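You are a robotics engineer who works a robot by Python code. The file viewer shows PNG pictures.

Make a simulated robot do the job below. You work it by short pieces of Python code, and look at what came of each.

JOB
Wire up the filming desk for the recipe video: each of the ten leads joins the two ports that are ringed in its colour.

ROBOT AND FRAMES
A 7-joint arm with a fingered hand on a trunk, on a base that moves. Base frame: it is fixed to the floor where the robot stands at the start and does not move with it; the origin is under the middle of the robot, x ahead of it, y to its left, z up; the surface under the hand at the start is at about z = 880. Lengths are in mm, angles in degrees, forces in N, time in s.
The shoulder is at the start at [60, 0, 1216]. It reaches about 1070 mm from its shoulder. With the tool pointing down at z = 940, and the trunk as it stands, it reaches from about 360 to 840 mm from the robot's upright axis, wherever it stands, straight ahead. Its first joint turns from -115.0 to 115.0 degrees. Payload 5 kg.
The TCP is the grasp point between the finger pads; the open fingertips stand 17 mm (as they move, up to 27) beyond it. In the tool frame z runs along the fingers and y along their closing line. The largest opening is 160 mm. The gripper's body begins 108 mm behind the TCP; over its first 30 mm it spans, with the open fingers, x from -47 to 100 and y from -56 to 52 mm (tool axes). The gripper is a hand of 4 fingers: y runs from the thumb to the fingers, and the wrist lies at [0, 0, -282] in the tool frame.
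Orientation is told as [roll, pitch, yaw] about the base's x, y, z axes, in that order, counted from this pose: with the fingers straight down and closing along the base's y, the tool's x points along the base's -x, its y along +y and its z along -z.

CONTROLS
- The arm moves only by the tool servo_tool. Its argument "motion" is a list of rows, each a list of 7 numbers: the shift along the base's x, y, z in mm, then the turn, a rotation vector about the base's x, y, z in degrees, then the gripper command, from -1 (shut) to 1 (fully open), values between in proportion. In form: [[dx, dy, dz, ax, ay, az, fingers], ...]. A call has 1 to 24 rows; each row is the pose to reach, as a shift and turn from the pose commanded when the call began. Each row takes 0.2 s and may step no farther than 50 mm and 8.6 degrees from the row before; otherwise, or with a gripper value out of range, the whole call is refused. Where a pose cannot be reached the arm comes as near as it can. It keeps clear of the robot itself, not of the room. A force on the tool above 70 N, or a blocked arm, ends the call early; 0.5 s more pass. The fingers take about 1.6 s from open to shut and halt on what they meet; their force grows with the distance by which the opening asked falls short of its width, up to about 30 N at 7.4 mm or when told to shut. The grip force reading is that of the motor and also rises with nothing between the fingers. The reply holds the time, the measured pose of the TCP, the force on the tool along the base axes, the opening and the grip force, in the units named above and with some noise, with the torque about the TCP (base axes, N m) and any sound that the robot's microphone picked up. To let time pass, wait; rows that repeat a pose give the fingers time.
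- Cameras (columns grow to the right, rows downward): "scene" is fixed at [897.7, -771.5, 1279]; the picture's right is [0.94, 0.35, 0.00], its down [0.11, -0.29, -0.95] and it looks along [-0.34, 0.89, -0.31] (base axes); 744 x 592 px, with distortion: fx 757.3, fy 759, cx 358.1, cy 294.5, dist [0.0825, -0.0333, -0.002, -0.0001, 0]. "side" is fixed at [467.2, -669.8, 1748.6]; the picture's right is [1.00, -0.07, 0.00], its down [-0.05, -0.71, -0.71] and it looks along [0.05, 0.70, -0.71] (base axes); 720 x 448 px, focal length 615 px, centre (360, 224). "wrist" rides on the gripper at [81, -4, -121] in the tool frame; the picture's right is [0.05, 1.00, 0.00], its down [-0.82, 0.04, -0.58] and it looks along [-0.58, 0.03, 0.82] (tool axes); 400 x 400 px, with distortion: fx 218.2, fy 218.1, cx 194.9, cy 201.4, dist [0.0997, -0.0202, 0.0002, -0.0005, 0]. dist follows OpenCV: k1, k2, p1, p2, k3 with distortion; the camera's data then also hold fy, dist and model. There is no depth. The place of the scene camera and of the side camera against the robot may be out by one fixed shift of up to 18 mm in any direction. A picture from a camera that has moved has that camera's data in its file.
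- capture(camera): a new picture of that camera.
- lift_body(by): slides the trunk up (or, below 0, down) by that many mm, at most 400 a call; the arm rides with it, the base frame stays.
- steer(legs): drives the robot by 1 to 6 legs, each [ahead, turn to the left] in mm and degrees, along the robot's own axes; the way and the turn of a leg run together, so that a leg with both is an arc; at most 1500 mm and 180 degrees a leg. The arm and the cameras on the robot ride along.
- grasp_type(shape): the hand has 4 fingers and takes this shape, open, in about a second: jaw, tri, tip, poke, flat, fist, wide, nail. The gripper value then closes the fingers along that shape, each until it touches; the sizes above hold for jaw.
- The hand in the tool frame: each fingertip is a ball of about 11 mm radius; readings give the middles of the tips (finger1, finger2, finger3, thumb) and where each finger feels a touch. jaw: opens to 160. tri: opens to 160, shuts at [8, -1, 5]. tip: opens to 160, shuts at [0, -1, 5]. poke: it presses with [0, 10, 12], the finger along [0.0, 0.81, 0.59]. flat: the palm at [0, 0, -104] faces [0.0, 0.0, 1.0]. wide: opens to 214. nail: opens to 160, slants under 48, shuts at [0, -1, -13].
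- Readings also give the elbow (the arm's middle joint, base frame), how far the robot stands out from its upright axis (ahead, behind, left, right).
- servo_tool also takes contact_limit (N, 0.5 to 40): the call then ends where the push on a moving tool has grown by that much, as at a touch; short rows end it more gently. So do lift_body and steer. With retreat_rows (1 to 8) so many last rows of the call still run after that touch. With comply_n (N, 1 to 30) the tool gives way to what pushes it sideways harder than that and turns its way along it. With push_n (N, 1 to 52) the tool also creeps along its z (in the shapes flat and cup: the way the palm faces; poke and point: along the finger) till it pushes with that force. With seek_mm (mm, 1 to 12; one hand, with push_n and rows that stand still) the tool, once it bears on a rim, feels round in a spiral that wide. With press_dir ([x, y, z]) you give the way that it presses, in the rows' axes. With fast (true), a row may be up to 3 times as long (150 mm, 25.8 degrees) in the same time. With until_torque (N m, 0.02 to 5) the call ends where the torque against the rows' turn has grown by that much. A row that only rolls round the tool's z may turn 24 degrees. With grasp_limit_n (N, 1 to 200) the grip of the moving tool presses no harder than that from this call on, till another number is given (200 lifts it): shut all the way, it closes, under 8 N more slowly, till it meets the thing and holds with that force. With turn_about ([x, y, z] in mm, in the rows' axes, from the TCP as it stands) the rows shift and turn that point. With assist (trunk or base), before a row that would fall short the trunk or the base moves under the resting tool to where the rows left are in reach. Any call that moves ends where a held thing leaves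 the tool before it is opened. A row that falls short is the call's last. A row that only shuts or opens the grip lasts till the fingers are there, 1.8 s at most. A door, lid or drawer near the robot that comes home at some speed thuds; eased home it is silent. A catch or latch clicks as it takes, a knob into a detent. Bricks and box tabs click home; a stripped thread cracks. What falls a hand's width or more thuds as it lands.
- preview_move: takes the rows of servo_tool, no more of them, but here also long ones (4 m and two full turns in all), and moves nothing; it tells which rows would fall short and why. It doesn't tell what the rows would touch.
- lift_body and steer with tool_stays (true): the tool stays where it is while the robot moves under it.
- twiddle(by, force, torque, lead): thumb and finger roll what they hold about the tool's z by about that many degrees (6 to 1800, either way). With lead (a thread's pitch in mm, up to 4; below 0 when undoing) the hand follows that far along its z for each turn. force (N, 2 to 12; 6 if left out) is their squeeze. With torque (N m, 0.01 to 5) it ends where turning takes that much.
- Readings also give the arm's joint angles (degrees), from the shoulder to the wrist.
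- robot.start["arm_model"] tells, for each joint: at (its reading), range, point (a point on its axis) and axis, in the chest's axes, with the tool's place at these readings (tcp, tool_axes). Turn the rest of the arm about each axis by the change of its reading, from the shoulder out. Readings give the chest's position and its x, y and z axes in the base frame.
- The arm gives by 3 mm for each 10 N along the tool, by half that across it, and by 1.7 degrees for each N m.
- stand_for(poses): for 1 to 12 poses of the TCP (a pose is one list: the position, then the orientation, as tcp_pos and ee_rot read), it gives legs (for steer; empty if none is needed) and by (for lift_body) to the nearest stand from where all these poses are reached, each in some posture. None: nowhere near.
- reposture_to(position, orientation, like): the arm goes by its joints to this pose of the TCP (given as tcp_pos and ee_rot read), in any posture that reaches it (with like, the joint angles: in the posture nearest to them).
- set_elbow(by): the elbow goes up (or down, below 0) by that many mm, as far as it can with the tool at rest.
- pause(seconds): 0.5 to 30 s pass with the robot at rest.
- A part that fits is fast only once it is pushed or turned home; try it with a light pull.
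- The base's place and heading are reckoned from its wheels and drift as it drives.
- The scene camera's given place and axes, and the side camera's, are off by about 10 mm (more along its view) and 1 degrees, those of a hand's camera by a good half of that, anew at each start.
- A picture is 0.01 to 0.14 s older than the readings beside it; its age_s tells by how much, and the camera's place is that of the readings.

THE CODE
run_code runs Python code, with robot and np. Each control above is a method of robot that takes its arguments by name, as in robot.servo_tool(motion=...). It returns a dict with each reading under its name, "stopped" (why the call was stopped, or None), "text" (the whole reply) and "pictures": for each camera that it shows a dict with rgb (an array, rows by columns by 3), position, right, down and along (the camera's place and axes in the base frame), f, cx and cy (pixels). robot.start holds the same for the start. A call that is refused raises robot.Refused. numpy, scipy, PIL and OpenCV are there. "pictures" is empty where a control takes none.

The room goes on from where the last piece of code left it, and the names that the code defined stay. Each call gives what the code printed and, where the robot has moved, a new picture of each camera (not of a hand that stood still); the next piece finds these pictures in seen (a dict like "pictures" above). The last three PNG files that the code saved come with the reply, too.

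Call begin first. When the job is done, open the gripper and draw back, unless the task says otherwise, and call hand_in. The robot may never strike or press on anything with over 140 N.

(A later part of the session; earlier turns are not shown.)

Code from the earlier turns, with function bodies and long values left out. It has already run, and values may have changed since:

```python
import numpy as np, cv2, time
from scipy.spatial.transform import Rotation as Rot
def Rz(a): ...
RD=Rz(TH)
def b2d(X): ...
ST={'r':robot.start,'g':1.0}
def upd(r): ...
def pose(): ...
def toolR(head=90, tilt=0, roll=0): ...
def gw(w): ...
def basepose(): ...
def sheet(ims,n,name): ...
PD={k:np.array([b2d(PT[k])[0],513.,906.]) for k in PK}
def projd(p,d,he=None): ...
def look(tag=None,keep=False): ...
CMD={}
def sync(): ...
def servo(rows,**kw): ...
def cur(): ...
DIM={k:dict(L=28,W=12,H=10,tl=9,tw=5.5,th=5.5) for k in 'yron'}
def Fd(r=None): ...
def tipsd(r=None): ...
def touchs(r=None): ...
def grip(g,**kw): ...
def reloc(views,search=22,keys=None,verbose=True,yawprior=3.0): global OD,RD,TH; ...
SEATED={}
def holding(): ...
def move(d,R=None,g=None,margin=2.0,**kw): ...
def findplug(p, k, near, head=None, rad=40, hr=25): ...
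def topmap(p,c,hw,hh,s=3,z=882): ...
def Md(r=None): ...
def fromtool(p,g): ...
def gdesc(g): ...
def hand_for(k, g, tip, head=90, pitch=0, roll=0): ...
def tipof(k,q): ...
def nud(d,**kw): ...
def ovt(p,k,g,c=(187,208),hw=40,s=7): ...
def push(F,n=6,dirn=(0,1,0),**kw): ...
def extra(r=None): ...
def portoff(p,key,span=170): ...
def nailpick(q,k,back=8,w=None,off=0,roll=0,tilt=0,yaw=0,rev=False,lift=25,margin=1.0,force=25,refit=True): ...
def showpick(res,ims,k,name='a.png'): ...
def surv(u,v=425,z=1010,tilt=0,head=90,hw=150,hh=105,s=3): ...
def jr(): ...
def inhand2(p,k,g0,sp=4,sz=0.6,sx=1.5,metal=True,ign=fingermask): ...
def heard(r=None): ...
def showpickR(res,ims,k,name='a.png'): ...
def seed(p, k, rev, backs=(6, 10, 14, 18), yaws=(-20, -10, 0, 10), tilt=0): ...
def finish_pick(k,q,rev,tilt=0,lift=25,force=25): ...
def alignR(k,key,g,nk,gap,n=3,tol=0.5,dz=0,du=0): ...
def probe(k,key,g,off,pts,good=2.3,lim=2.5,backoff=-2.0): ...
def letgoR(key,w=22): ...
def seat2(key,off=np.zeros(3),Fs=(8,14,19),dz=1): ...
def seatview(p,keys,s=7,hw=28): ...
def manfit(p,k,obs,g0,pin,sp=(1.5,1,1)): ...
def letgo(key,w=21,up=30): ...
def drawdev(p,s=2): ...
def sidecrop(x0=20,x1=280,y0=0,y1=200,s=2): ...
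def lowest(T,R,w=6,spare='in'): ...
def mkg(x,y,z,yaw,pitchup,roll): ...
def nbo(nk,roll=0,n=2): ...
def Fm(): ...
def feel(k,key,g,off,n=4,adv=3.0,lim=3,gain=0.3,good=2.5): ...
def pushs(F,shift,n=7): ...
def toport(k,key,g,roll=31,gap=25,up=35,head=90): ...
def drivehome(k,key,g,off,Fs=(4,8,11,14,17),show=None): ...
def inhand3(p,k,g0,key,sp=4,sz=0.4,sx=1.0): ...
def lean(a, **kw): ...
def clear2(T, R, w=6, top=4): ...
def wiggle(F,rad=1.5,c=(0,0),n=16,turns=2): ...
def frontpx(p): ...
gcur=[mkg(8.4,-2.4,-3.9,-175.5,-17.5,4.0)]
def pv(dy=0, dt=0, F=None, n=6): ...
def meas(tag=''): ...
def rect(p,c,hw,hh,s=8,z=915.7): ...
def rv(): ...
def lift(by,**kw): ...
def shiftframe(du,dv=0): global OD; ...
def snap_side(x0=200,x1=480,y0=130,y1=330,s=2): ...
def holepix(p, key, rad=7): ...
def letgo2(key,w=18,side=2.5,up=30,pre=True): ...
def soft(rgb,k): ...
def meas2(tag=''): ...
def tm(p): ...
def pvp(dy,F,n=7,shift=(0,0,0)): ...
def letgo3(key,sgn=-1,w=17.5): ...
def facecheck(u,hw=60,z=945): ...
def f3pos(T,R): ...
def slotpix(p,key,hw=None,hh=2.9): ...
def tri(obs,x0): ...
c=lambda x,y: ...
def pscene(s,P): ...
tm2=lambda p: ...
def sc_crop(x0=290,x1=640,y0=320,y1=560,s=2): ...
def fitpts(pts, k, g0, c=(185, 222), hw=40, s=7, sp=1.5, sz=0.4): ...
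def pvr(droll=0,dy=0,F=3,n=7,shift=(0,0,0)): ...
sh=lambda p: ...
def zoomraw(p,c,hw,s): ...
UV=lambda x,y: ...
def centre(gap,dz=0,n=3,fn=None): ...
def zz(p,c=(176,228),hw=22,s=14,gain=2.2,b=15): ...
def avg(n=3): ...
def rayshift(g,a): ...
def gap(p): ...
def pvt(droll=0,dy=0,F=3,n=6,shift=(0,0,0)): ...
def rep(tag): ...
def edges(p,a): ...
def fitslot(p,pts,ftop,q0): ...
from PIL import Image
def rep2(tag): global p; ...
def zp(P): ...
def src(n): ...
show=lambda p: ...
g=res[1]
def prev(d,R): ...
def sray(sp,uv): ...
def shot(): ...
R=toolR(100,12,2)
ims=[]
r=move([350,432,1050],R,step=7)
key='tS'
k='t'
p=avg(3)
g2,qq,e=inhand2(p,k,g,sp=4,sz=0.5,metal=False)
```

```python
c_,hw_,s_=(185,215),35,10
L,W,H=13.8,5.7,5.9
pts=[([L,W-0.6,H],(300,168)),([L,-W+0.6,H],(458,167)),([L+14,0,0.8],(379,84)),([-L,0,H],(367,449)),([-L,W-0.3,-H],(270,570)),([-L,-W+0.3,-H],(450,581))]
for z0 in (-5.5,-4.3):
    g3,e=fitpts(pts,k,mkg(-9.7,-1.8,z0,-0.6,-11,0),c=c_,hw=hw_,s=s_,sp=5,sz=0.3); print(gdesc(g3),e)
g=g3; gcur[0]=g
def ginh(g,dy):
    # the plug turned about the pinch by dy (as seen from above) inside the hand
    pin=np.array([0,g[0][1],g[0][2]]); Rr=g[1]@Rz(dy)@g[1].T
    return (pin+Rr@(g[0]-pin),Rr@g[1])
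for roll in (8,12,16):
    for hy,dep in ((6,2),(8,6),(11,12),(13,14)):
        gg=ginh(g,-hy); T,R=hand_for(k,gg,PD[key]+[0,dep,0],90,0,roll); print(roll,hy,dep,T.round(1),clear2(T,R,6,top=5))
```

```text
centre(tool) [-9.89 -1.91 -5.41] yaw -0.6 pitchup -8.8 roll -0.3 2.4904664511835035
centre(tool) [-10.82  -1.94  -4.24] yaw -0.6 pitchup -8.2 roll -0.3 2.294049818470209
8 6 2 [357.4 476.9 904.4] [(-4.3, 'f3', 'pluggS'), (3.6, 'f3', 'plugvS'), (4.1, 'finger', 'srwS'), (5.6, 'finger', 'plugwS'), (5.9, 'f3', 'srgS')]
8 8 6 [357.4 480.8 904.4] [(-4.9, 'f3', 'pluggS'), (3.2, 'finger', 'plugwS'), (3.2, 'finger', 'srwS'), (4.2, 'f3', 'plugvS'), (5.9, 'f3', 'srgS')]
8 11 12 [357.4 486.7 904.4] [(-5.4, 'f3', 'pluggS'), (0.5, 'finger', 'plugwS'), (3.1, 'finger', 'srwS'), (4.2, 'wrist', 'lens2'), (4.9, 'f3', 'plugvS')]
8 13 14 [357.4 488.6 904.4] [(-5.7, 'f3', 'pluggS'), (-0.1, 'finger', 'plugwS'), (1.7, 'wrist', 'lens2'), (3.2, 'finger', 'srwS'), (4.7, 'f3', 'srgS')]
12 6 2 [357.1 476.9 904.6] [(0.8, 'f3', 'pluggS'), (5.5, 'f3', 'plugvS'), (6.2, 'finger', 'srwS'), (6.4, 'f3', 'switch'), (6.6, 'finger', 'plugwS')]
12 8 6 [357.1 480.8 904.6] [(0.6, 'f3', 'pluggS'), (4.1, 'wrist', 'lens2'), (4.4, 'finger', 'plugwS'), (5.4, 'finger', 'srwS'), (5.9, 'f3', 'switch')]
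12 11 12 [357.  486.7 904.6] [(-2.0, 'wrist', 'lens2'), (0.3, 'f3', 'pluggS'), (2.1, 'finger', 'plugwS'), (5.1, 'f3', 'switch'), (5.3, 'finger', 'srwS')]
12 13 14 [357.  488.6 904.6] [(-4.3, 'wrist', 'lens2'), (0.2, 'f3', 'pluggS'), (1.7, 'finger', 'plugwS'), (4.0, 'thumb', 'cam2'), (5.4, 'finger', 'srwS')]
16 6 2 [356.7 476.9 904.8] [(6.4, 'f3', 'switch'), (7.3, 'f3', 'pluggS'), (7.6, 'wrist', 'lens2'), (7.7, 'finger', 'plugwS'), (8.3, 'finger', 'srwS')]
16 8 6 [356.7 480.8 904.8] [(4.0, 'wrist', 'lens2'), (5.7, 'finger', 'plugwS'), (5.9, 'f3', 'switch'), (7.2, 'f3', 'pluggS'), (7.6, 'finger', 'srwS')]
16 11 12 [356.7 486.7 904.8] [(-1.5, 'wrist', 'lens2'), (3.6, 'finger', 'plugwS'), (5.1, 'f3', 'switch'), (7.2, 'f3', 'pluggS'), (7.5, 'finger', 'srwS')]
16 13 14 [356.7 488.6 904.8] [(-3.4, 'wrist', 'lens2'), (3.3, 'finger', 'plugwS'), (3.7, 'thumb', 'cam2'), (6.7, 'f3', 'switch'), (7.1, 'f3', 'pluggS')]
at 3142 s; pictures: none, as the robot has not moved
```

```python
g=mkg(-10.3,-1.9,-4.8,-0.6,-8.6,-0.3); gcur[0]=g
grip(-1,grasp_limit_n=16)
def pose_for(tip,hy,pitch,roll):
    _,R=hand_for(k,ginh(g,-hy),tip,90,pitch,roll); Rt=RD.T@R
    return np.asarray(tip,float)-Rt@(g[0]+g[1]@[DIM[k]['L']/2+DIM[k]['tl'],0,0]),R
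T,R=pose_for(PD[key]+[2,-28,8],6,2.5,15); print(clear2(T,R,6)); move(T,R,step=6,astep=2.5)
T,R=pose_for(PD[key]+[1,-16,0],6,2.5,15); print(clear2(T,R,6)); move(T,R,step=3,contact_limit=2.5,margin=None); print(Fd(),touchs())
p=avg(3); print(portoff(p,key),holepix(p,key),tipof(k,fromtool(p,g))-PD[key],fromtool(p,g))
sheet([ovt(p,k,g,c=(183,228),hw=35,s=10),zz(p,c=(183,228),hw=35,s=10,gain=1.8)],2,'a.png')
```

```text
[(17.8, 'f3', 'plugvS'), (17.8, 'f3', 'srvS'), (20.1, 'f3', 'pluggS'), (21.5, 'f3', 'srgS')]
[(5.3, 'f3', 'plugvS'), (8.0, 'f3', 'pluggS'), (9.7, 'f3', 'srvS'), (13.3, 'f3', 'srgS')]
[-0.22 -0.05  0.  ] [None, [-0.4, 4.0, -10.7], None, [0.1, -8.0, -12.4]]
[0.02 1.5  0.  ] (array([0.7, 0. , 1. ]), np.float32(51.47293)) [  1.77 -15.1    0.82] [364.68 470.32 908.48  95.79   4.41  14.54]
at 3146 s; pictures: scene, wrist, side, a.png
```

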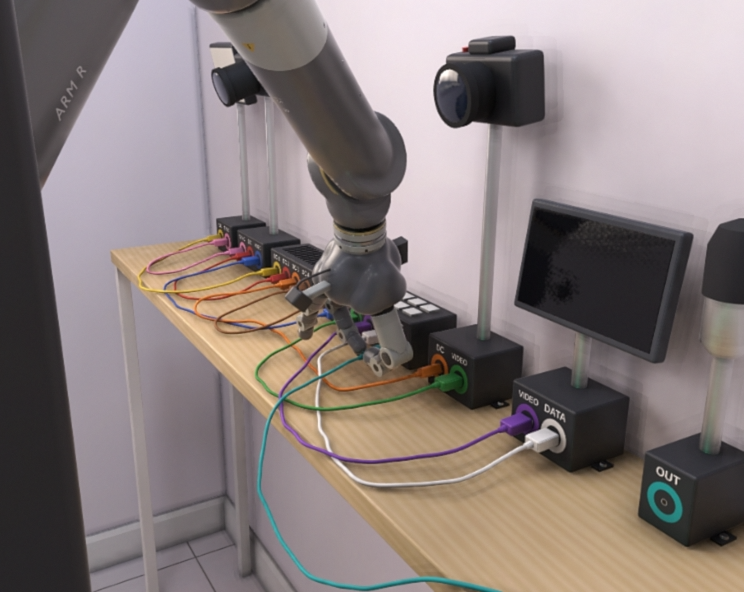

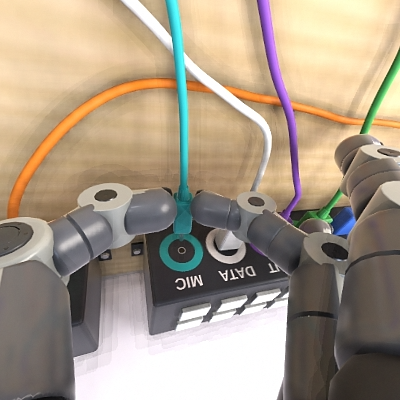

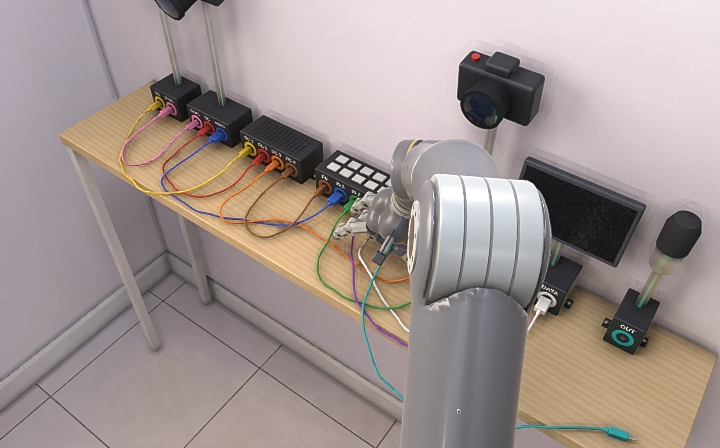

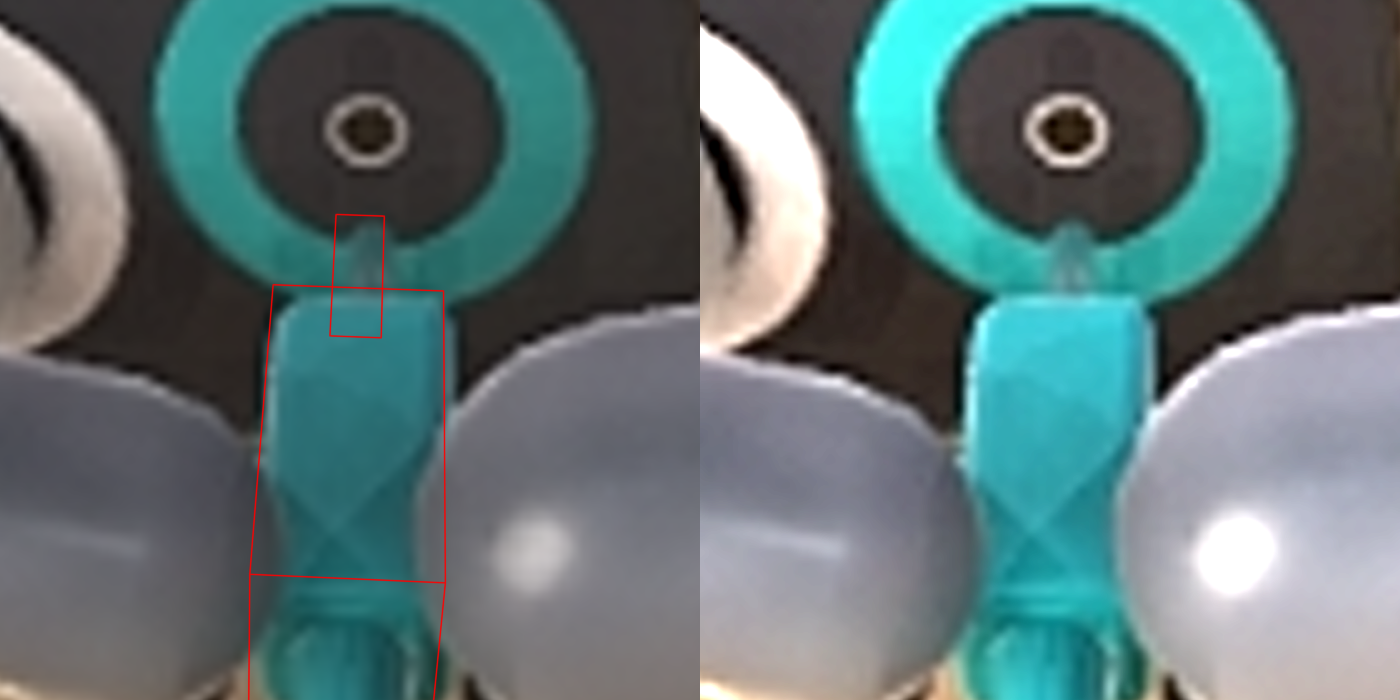

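```python
c_=(183,228)
pts=[([L,W-0.6,H],(281,298)),([L,-W+0.6,H],(446,296)),([L+14,0,0.8],(371,221)),([-L,0,H],(346,583))]
g,e=fitpts(pts,k,g,c=c_,hw=hw_,s=s_,sp=3,sz=0.2); print(gdesc(g),e); gcur[0]=g
p,o=centre(7,dz=-0.3,n=3,fn=holepix)
sheet([ovt(p,k,g,c=c_,hw=35,s=10),zz(p,c=c_,hw=35,s=10,gain=1.8)],2,'a.png'); print(clear2(cur(),CMD['R'],6),touchs())
```

```text
centre(tool) [-9.83 -2.27 -4.8 ] yaw -1.5 pitchup -8.1 roll -2.1 1.3348492778497227
 rel [  1.93 -15.48  -0.24] o [0.7 0.  1. ] 49
 rel [ 0.69 -6.75 -1.15] o [0.  0.  0.5] 51
 rel [ 0.55 -6.77 -1.23] o [0.1 0.  0.6] 49
[(5.6, 'f3', 'plugvS'), (5.7, 'f3', 'pluggS'), (11.8, 'f3', 'srvS'), (12.0, 'f3', 'srgS')] [None, [-0.1, 4.0, -11.2], None, [-0.1, -8.1, -12.1]]
at 3147 s; pictures: scene, wrist, side, a.png
```

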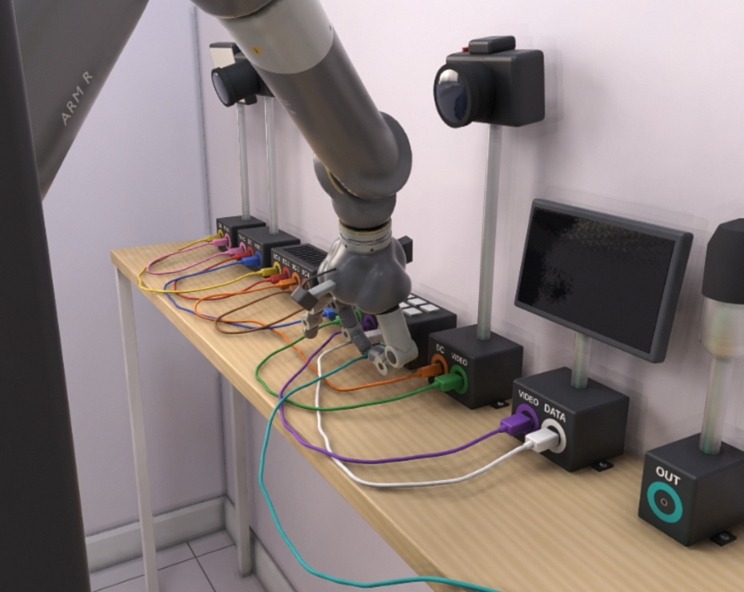

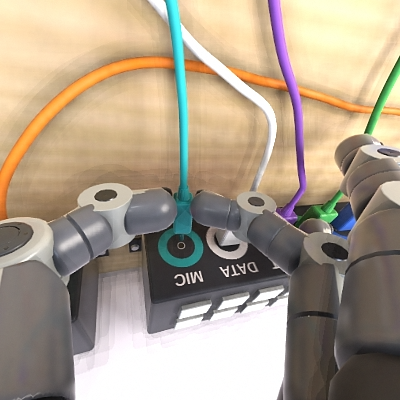

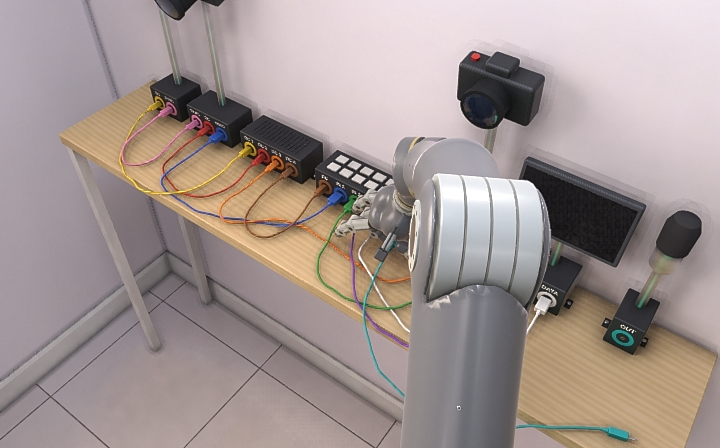

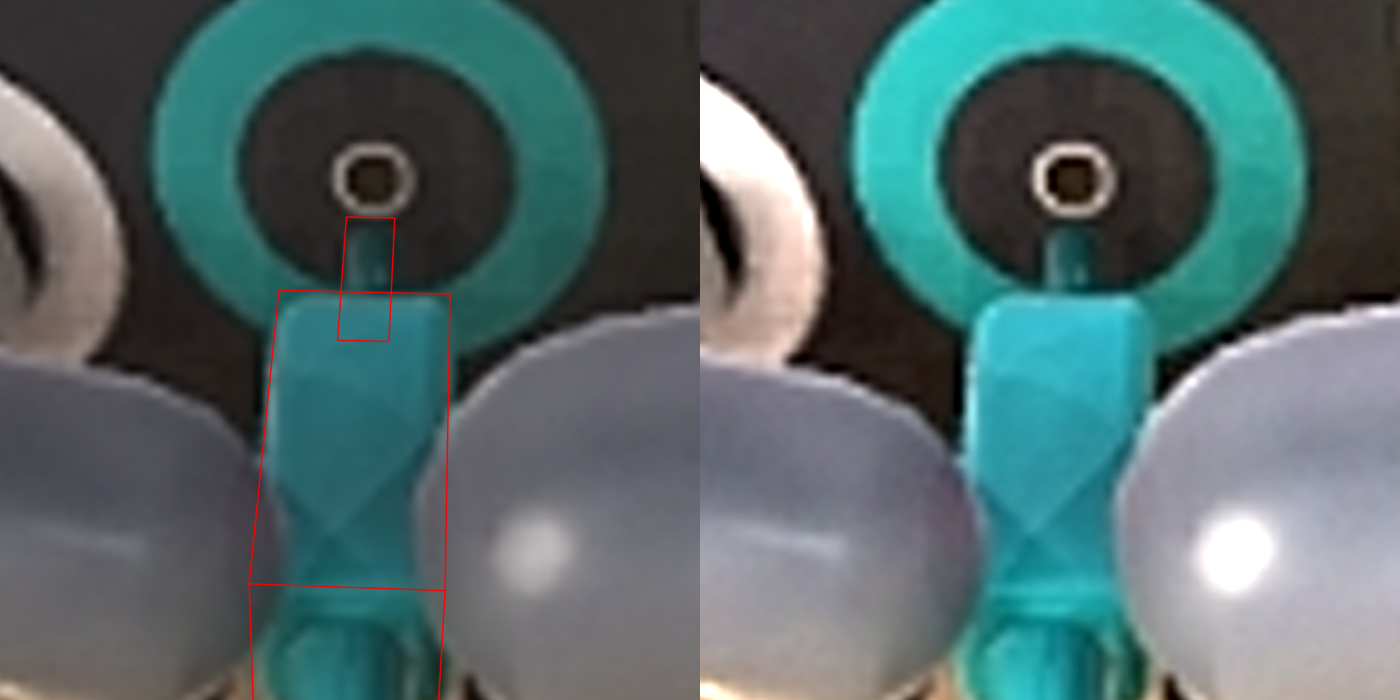

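```python
off=np.array([0.1,0,0.55])
t=probe(k,key,g,off,[(-0.1,-0.9)],good=2.3,lim=2.0,backoff=-3)
p=avg(2); sheet([ovt(p,k,g,c=c_,hw=35,s=10),zz(p,c=c_,hw=35,s=10,gain=1.8)],2,'a.png'); print(tipof(k,fromtool(p,g))-PD[key]-off,touchs(),ST['r']['finger_force'])
```

```text
creep -> [ 0.4   3.78 -0.04] free F [ 0.52 -1.39  0.7 ] M [-0.02 -0.01  0.01] [1, 3] 7.6
[ 0.4   3.78 -0.04] [None, [-0.5, 3.6, -10.5], None, [-0.1, -7.8, -12.8]] 7.6
at 3151 s; pictures: scene, wrist, side, a.png
```

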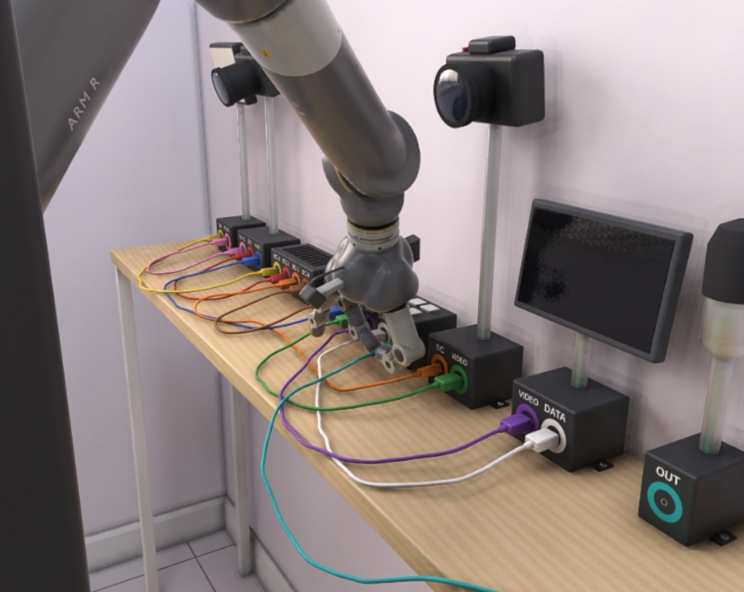

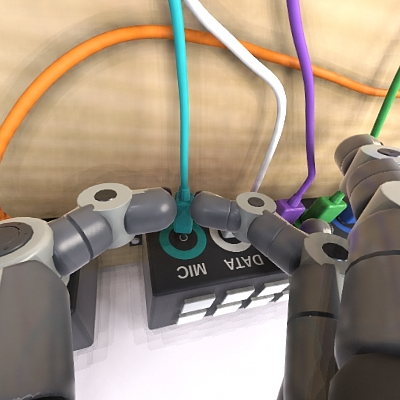

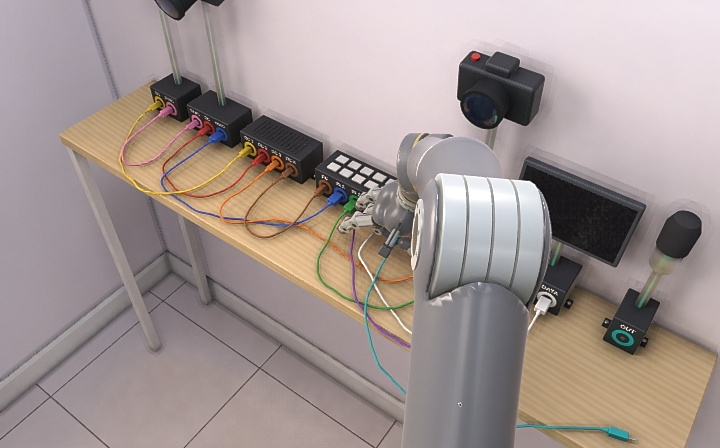

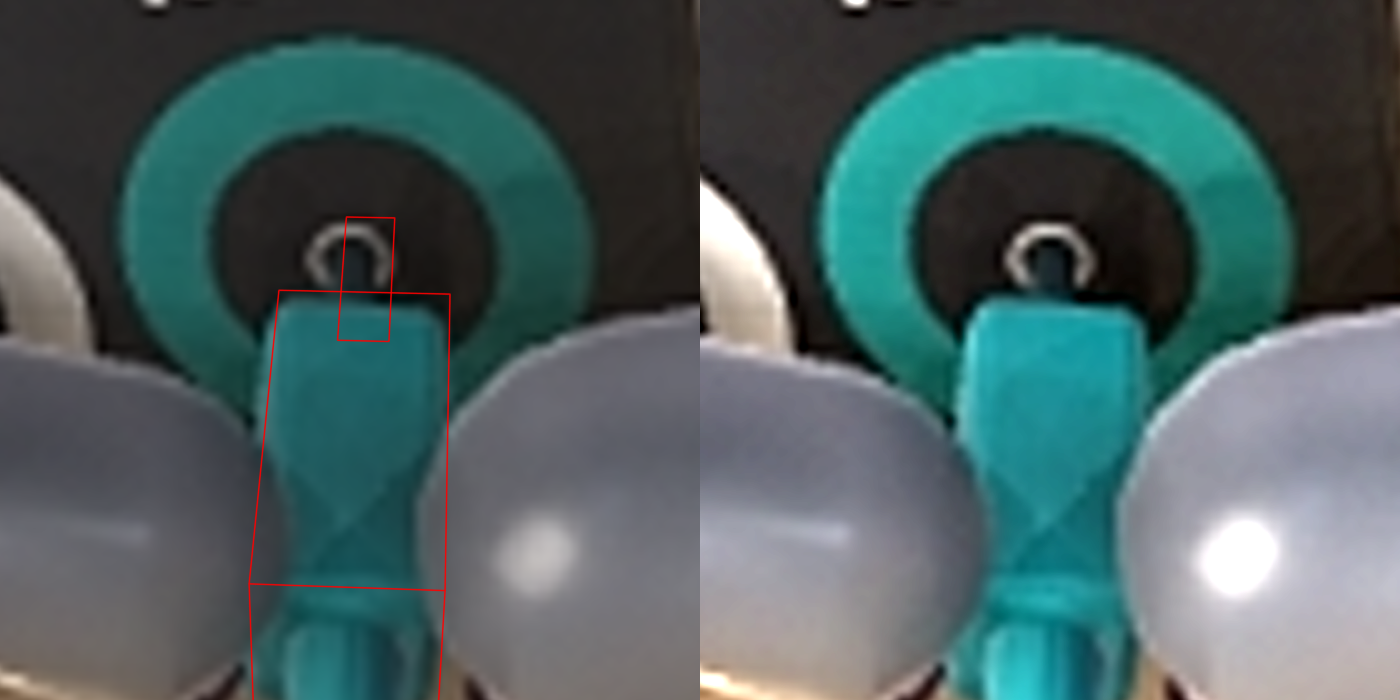

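```python
apt=g[0]+g[1]@[-9.9,0,0]
def axoff():
    x,Rr=pose(); return b2d(x)+RD.T@Rr@apt-PD[key]-off
def stt(tag):
    global p
    r=ST['r']; a=axoff(); print(tag,'pinch',a.round(1),'depth~%.1f'%(a[1]+37.7),'F',Fd(),'M',Md(),[i for i,t_ in enumerate(touchs() or []) if t_ is not None],r['grip_width'],r['finger_force'],extra())
    p=avg(2); im=zz(p,c=c_,hw=35,s=5,gain=1.6).copy()
    A=np.array([PD[key]+off+[0,0,0],PD[key]+off+[0,-55,0]]); uv=(np.array(c_)+35-projd(p,A))*5; cv2.line(im,tuple(uv[0].round().astype(int)),tuple(uv[1].round().astype(int)),(255,0,0),1); ims.append(im); return a
def pv(dy,F,shift=(0,0,0),n=6,dpitch=0,rollax=15):
    c=cur(); pt=c+RD.T@CMD['R']@apt; rows=[]; ax=np.array([np.sin(np.radians(rollax)),0,np.cos(np.radians(rollax))]); ax2=np.array([ax[2],0,-ax[0]])
    for i in range(n):
        a=min(1,(i+1)/3); Ra=Rot.from_rotvec(np.radians(a*(dy*ax+dpitch*ax2))).as_matrix(); s=pt+Ra@(c-pt)-c+np.array(shift)*a
        rows.append(list(RD@s)+list(Rot.from_matrix(RD@Ra@RD.T).as_rotvec(degrees=True))+[ST['g']])
    return servo(rows,push_n=F,press_dir=[float(v) for v in RD@np.array([0,1.,0])])
ims=[]; a=stt('0')
for i in range(3):
    pv(0.7,2.5,shift=(-1.4,0,0.6)); a=stt('s%d'%i)
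    if a[0]<0.6 or abs(Fd()[0])>7 or not holding(): break
sheet(ims,4,'a.png'); print(clear2(cur(),CMD['R'],6))
```

```text
0 pinch [  3.2 -33.7  -2.3] depth~4.0 F [ 0.52 -1.39  0.7 ] M [-0.02 -0.01  0.01] [1, 3] 7.3 7.6 []
s0 pinch [  3.6 -33.9  -4.3] depth~3.8 F [ 1.1  -1.16 -0.5 ] M [-0.01  0.   -0.05] [1, 3] 6.7 15.8 []
s1 pinch [  2.7 -33.4  -1.8] depth~4.3 F [ 0.98 -2.57 -0.2 ] M [-0.01  0.02 -0.07] [1, 3] 6.3 16.0 []
s2 pinch [  0.8 -33.3  -2.6] depth~4.4 F [ 2.92 -2.25 -0.9 ] M [ 0.02  0.03 -0.1 ] [1, 3] 6.0 16.6 []
[(4.5, 'f3', 'pluggS'), (5.3, 'finger', 'plugwS'), (5.4, 'finger', 'srwS'), (7.2, 'f3', 'plugvS')]
at 3155 s; pictures: scene, wrist, side, a.png
```

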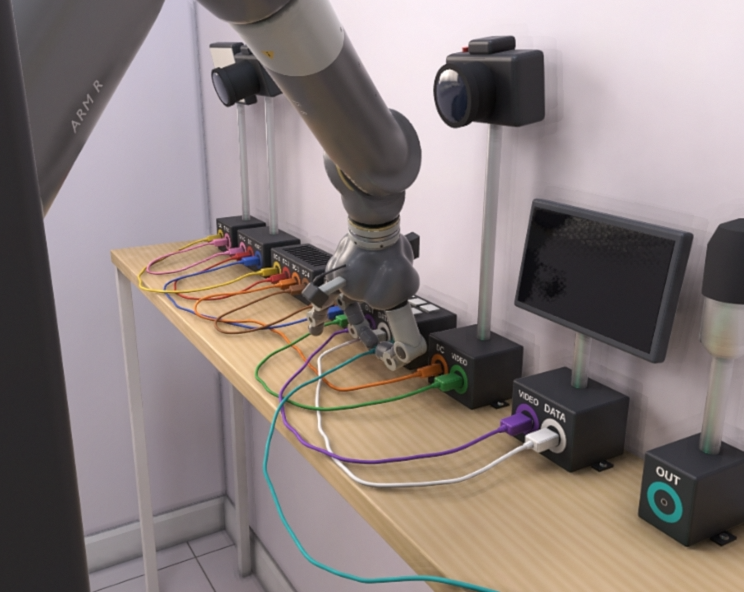

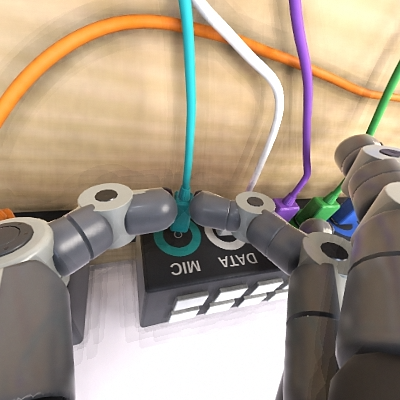

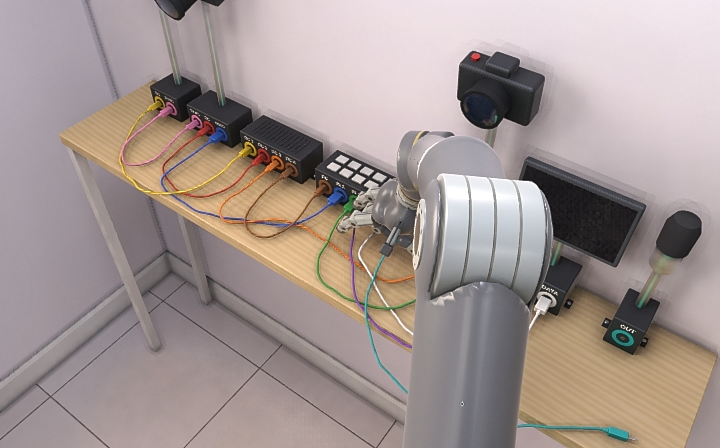

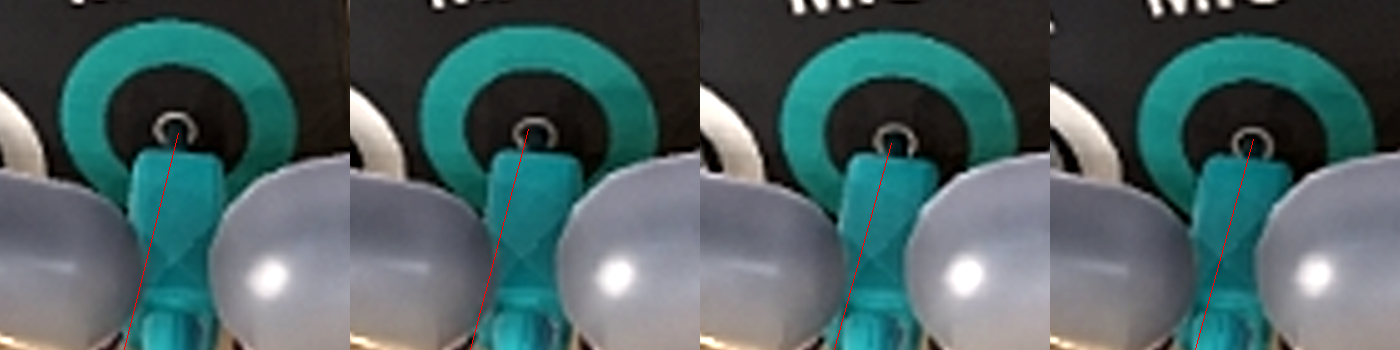

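```python
ims=[]
pv(1,4,shift=(-1.0,0,1.1)); a=stt('a')
pv(1,5.5,shift=(np.clip(-a[0]*0.5-0.3,-1,0.5),0,np.clip(-a[2]*0.4-0.2,-0.5,1))); a=stt('b')
r=pv(1,7,shift=(np.clip(-a[0]*0.5-0.2,-1,0.5),0,np.clip(-a[2]*0.4-0.2,-0.5,1))); a=stt('c')
sheet(ims,4,'a.png'); print(clear2(cur(),CMD['R'],6),tipsd())
```

```text
a pinch [  0.3 -32.5  -1.6] depth~5.2 F [ 4.47 -4.09 -1.7 ] M [ 0.01  0.02 -0.11] [1, 3] 6.0 15.7 []
b pinch [  1.6 -30.6  -0.3] depth~7.1 F [ 4.25 -4.14 -2.7 ] M [-0.05  0.05 -0.2 ] [1, 3] 6.0 16.2 []
c pinch [  1.2 -28.   -0.3] depth~9.7 F [ 3.68 -7.35 -0.9 ] M [-0.    0.04 -0.15] [1, 3] 6.2 16.1 []
[(4.3, 'finger', 'plugwS'), (5.9, 'f3', 'pluggS'), (6.9, 'f3', 'switch'), (7.0, 'finger', 'srwS')] [[271.65 437.95 915.03]
 [349.74 480.61 919.07]
 [262.67 495.23 930.11]
 [378.58 486.25 912.9 ]]
at 3159 s; pictures: scene, wrist, side, a.png
```

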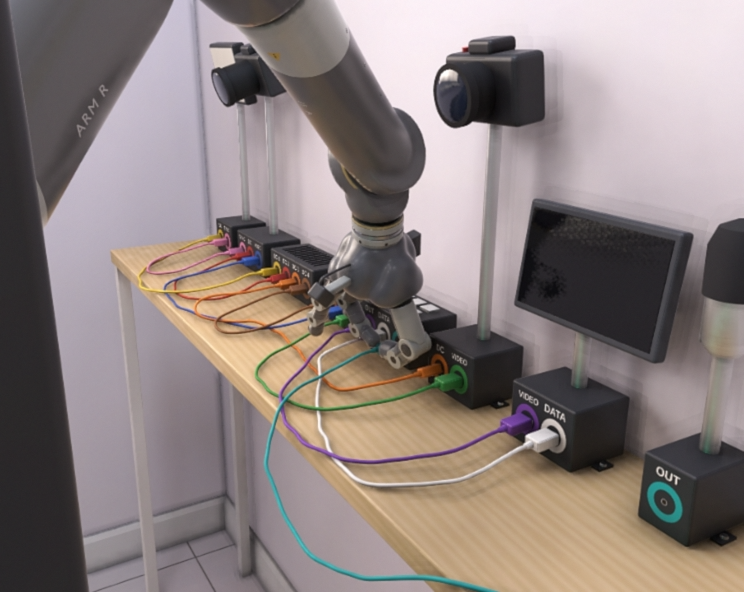

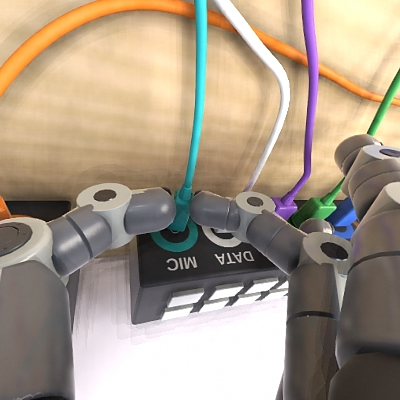

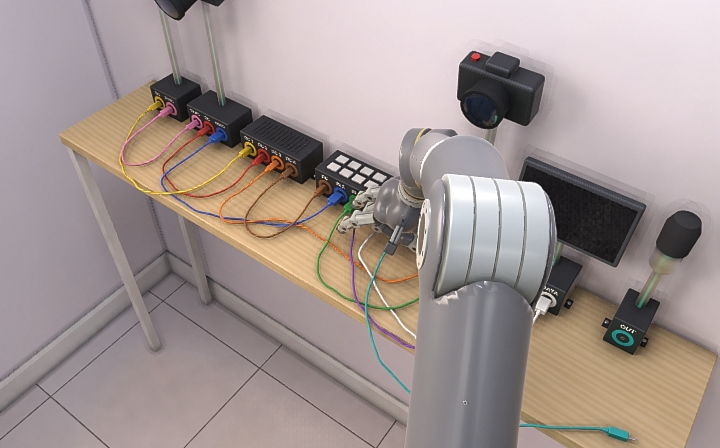

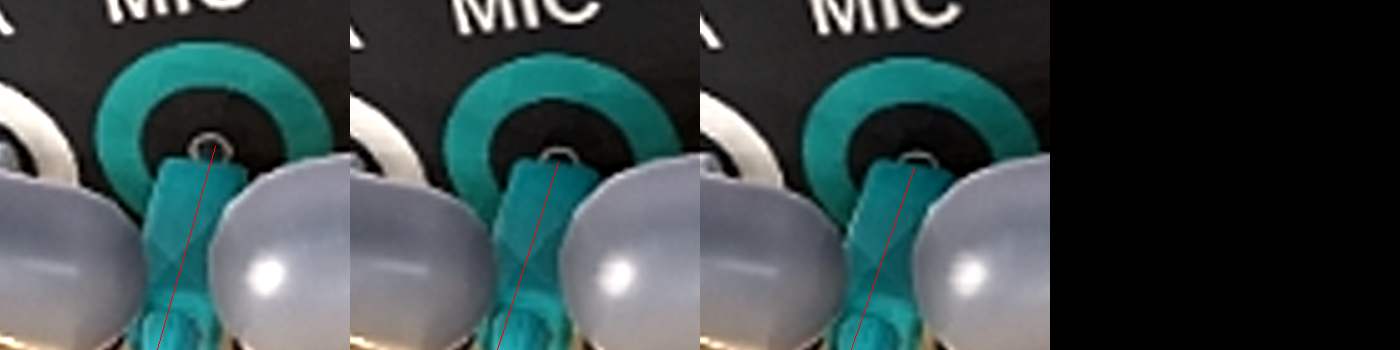

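```python
ims=[]
for F in (10,13,16):
    f=Fd(); r=pv(0,F,shift=(0,0,np.clip(f[2]*0.2,-0.5,0.5)),n=7); hh=heard(r); a=stt(str(F))
    if hh or not holding(): break
sheet(ims,4,'a.png'); print(hh,clear2(cur(),CMD['R'],6),tipsd())
```

```text
10 pinch [ -0.8 -25.4  -0.5] depth~12.3 F [  5.93 -10.04  -1.1 ] M [ 0.    0.04 -0.24] [1, 3] 6.2 16.3 []
13 pinch [ -0.6 -21.8  -1.5] depth~15.9 F [  5.58 -10.72  -0.7 ] M [ 0.01 -0.01 -0.22] [1, 3] 6.2 16.5 ['heard: snap']
True [(0.3, 'finger', 'plugwS'), (0.8, 'f3', 'switch'), (4.1, 'f3', 'pluggS'), (4.8, 'thumb', 'cam2')] [[269.78 444.08 913.83]
 [347.87 486.74 917.87]
 [260.8  501.36 928.91]
 [376.71 492.38 911.7 ]]
at 3162 s; pictures: scene, wrist, side, a.png
```

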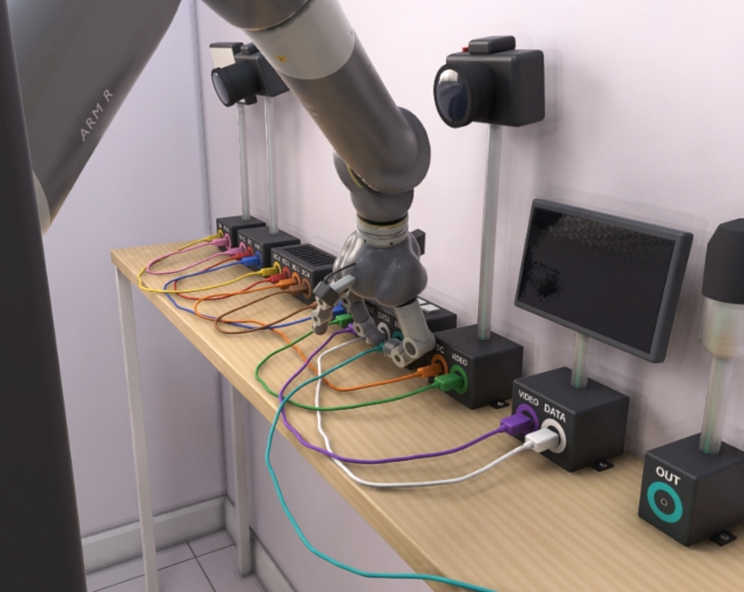

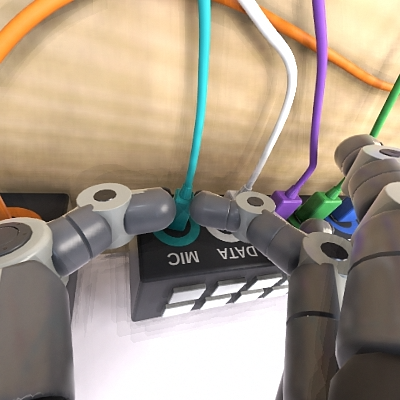

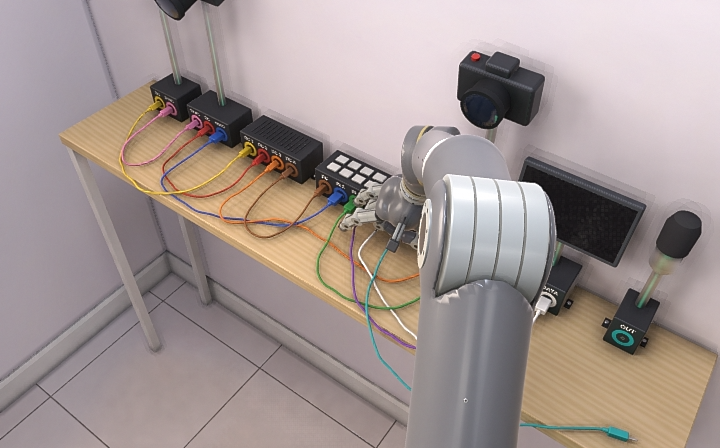

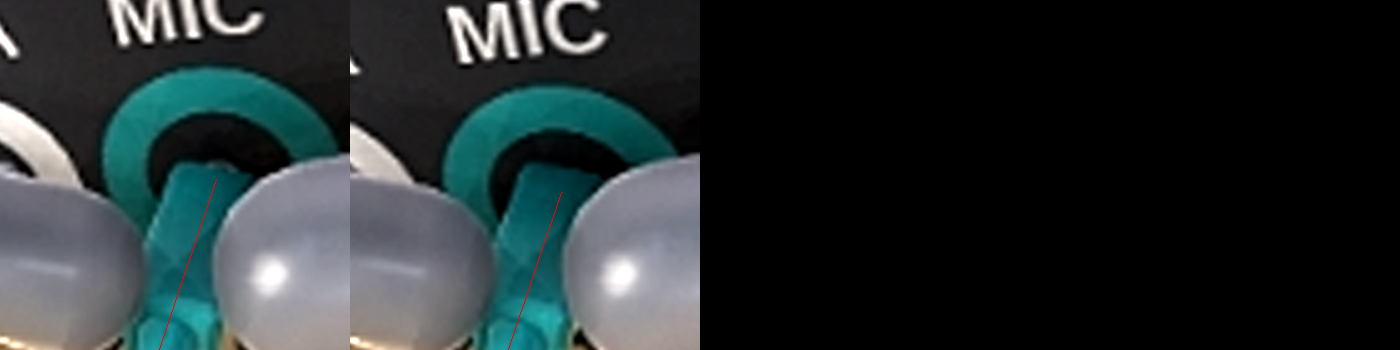

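```python
push(2.5,n=5); grip(-1,grasp_limit_n=5); print(Fd(),ST['r']['grip_width']); 
c=b2d(ST['r']['tcp_pos'])
for s in ([1.5,0,0],[3,-1,0.5],[2,-2,1]): print(s,clear2(c+s,CMD['R'],17.5))
nud([1.3,0,-0.2],step=1); print(Fd())
servo([list(RD@np.array([s,v,z]))+[0,0,0,gw(w_)] for s,v,z,w_ in ((0.2,0,0,9),(0.4,-0.3,0.2,12),(0.8,-0.8,0.5,15),(1,-1.2,0.8,18),(1,-1.2,0.8,18))],grasp_limit_n=200); print(Fd(),touchs(),ST['r']['grip_width'],extra())
p=look(); Image.fromarray(zz(p,c=(183,215),hw=45,s=8,gain=1.5)).save('z.png')
```

```text
[ 2.78 -2.23 -0.6 ] 6.4
[1.5, 0, 0] [(-0.6, 'finger', 'plugwS'), (1.2, 'f3', 'switch'), (3.8, 'thumb', 'cam2'), (4.9, 'finger', 'srwS')]
[3, -1, 0.5] [(0.8, 'finger', 'plugwS'), (2.2, 'f3', 'switch'), (4.5, 'thumb', 'cam2'), (5.8, 'finger', 'srwS')]
[2, -2, 1] [(1.0, 'finger', 'plugwS'), (3.2, 'f3', 'switch'), (5.7, 'thumb', 'cam2'), (6.0, 'finger', 'srwS')]
[ 2.61 -2.64  0.8 ]
[0.82 0.42 0.7 ] None 18.7 []
at 3167 s; pictures: scene, wrist, side, z.png
```

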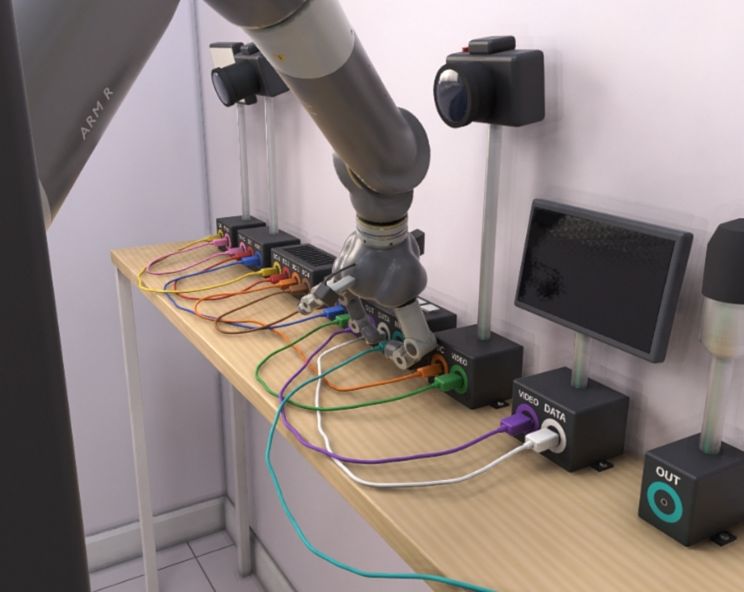

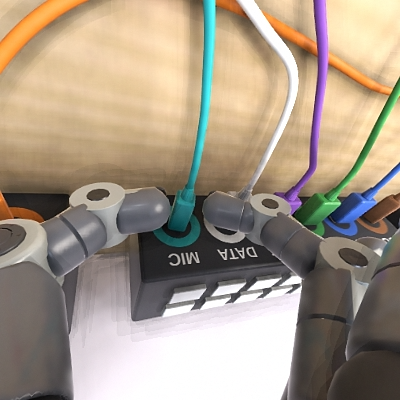

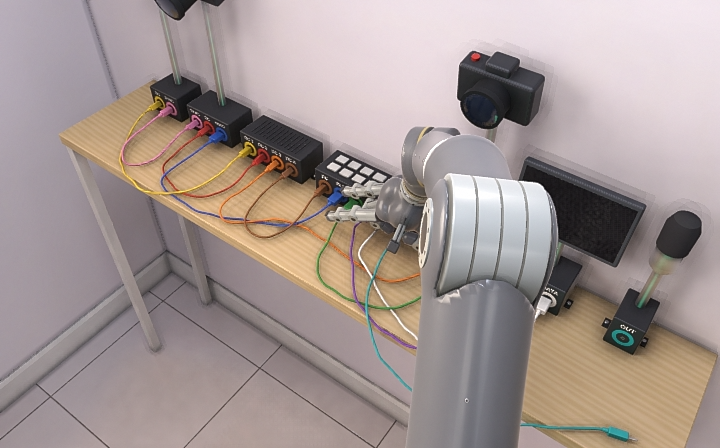

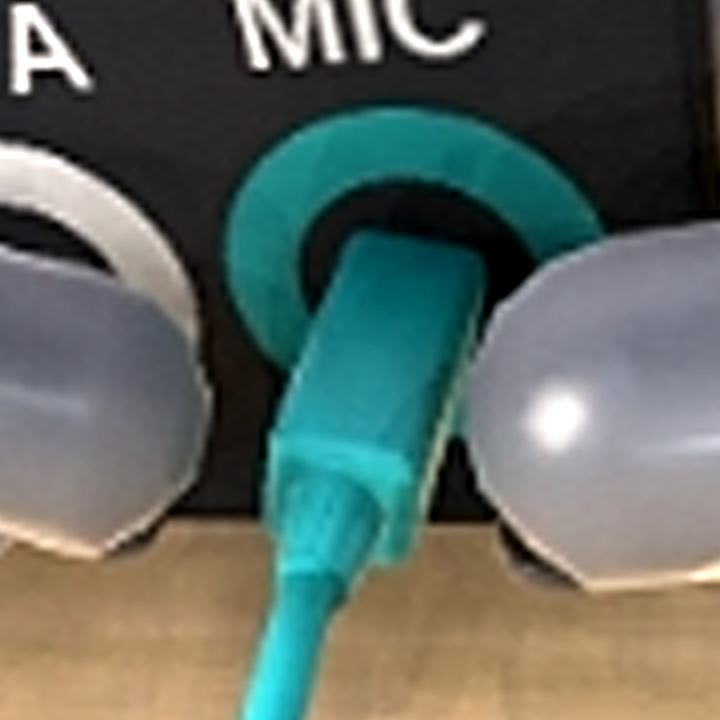

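```python
z=RD.T@CMD['R'][:,2]; nud(-z*10+[0.5,-3,0],step=3); print(Fd(),touchs()); nud(-z*22+[0,-14,0],step=6); print(Fd(),touchs(),extra()); SEATED[key]=1
move([375,420,975],toolR(95,10,3)); move([560,400,1005],toolR(90,0,0)); p,im=surv(790,v=400); Image.fromarray(np.array(topmap(p,(780,405),150,125,s=3))).save('a.png'); print(basepose())
qt,e,sc=findplug(p,'t',(833,365),15,rad=25,hr=30); print(qt,e,sc)
```

```text
[-0.06 -0.7   0.5 ] None
[ 0.03 -1.28 -0.1 ] None []
SHORT 4.4 0.7
reloc [-0.54  2.22  0.14] ['wM', 'tM'] rms 0.3 base [807.33 -70.08 183.01]
(np.float64(807.3315378274348), np.float64(-70.07529292933111), np.float64(183.0091656890517))
[828.47 364.52 885.7   15.32   0.     0.  ] 0.13084861669232128 0.93961006
at 3176 s; pictures: scene, wrist, side, a.png
```

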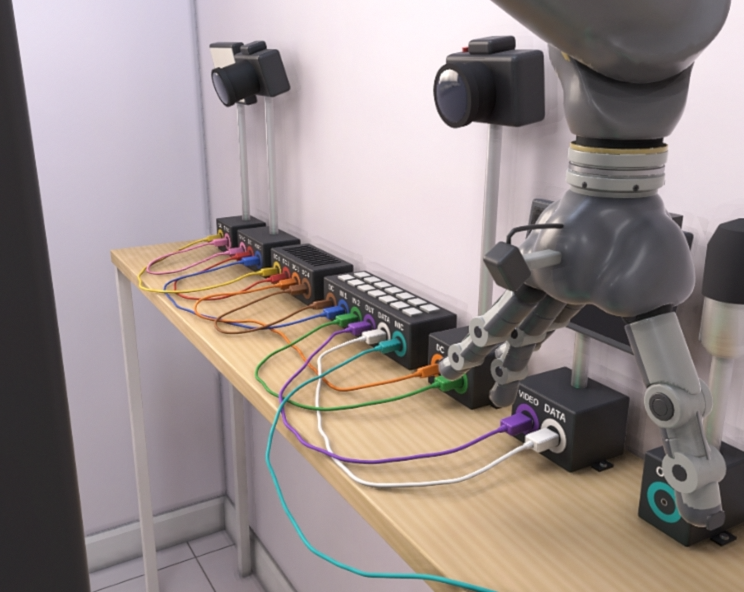

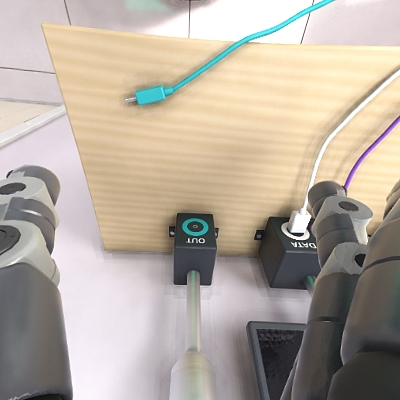

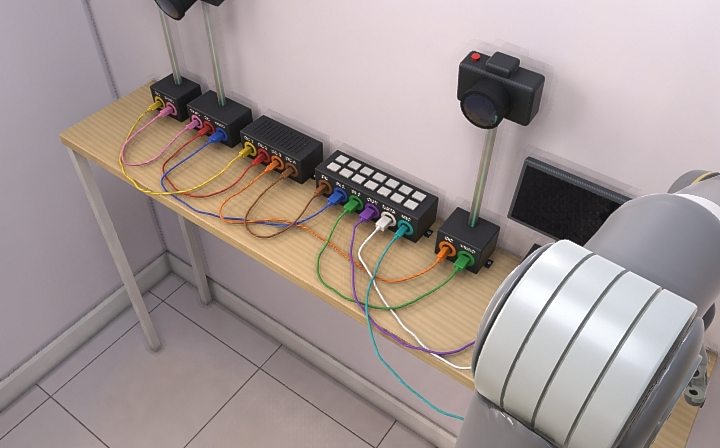

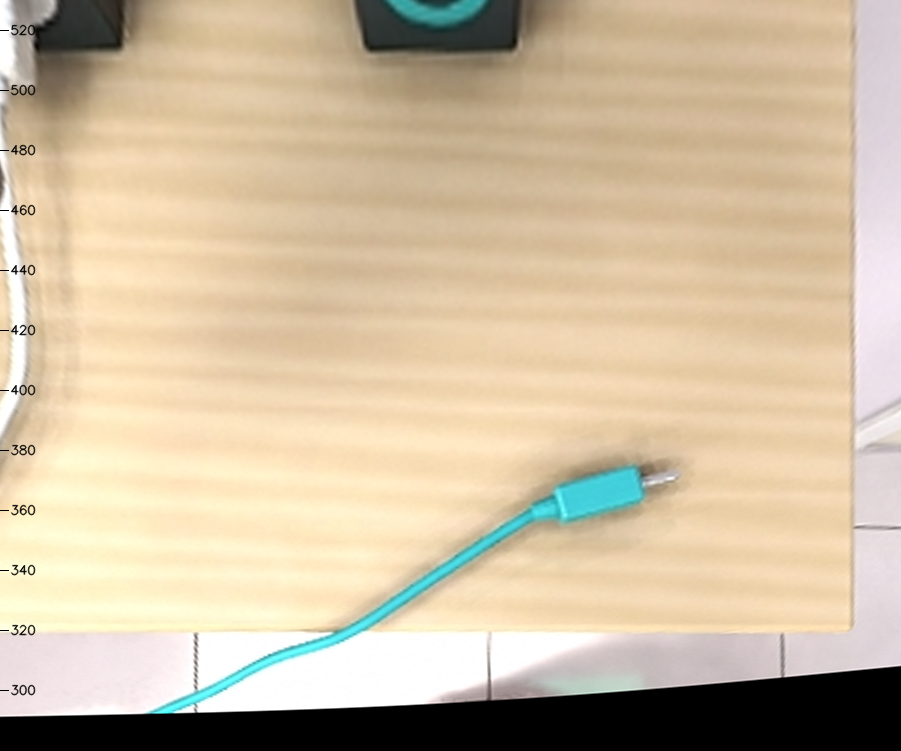

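```python
key='tM'
grip(gw(21.5),grasp_limit_n=200)
for pit in (-9,-15):
  for roll in (5,12,20,28):
    gg=mkg(-9.7,-2,-4.8,-0.5,pit,-2); T,R=hand_for(k,gg,PD[key]+[0,14,0],90,0,roll); print(pit,roll,clear2(T,R,6,top=4))
move([810,375,985],toolR(45,5,0)); move([819,362,945],toolR(qt[3]+4,14,3)); print(jr())
res,ims=nailpick(qt,'t',back=9.5,w=21.5,off=0,roll=3,tilt=14,yaw=2,rev=False,force=22,lift=20)
showpick(res,ims,'t')
```

```text
-9 5 [(-4.7, 'palm', 'michead'), (1.7, 'f3', 'mon'), (12.3, 'thumb', 'mic'), (15.8, 'f1', 'desk')]
-9 12 [(-4.4, 'palm', 'michead'), (3.1, 'f3', 'mon'), (12.3, 'thumb', 'mic'), (20.4, 'f3', 'plugwM')]
-9 20 [(-1.1, 'palm', 'michead'), (6.5, 'f3', 'mon'), (12.3, 'thumb', 'mic'), (15.0, 'thumb', 'desk')]
-9 28 [(0.2, 'f3', 'michead'), (9.5, 'thumb', 'desk'), (11.8, 'f3', 'mon'), (12.3, 'thumb', 'mic')]
-15 5 [(2.0, 'f3', 'mon'), (8.9, 'palm', 'michead'), (11.9, 'f1', 'desk'), (13.2, 'thumb', 'mic')]
-15 12 [(3.6, 'f3', 'mon'), (8.9, 'palm', 'michead'), (13.2, 'thumb', 'mic'), (19.4, 'thumb', 'desk')]
-15 20 [(7.3, 'f3', 'mon'), (8.7, 'f3', 'michead'), (13.2, 'thumb', 'mic'), (13.8, 'thumb', 'desk')]
-15 28 [(6.3, 'f3', 'michead'), (8.3, 'thumb', 'desk'), (13.2, 'f3', 'mon'), (13.2, 'thumb', 'mic')]
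([200.0, -150.0], [75.4, 6.2, -19.2, 125.8, -28.1, 48.0, -22.2])
refit [-0.92 -0.55] -0.4 0.13
down [820.66 363.46 880.6 ] F [0.31 0.26 3.5 ] tips [15.03 12.85 30.11 13.53] [None, None, None, -21.8]
shut 9.6 16.8 [[33.0, 120.4, -2.4], [-0.6, 3.6, -11.8], None, [1.6, -8.3, -13.9]]
on desk: centre(tool) [-7.66 -1.8  -4.14] yaw 2.2 pitchup -14.4 roll -2.6 0.14
lifted : centre(tool) [-7.72 -1.79 -3.65] yaw 1.5 pitchup -17.7 roll -1.9 0.13 w 7.5 [None, [-0.7, 4.0, -11.2], None, [0.4, -7.4, -13.5]]
at 3192 s; pictures: scene, wrist, side, a.png
```

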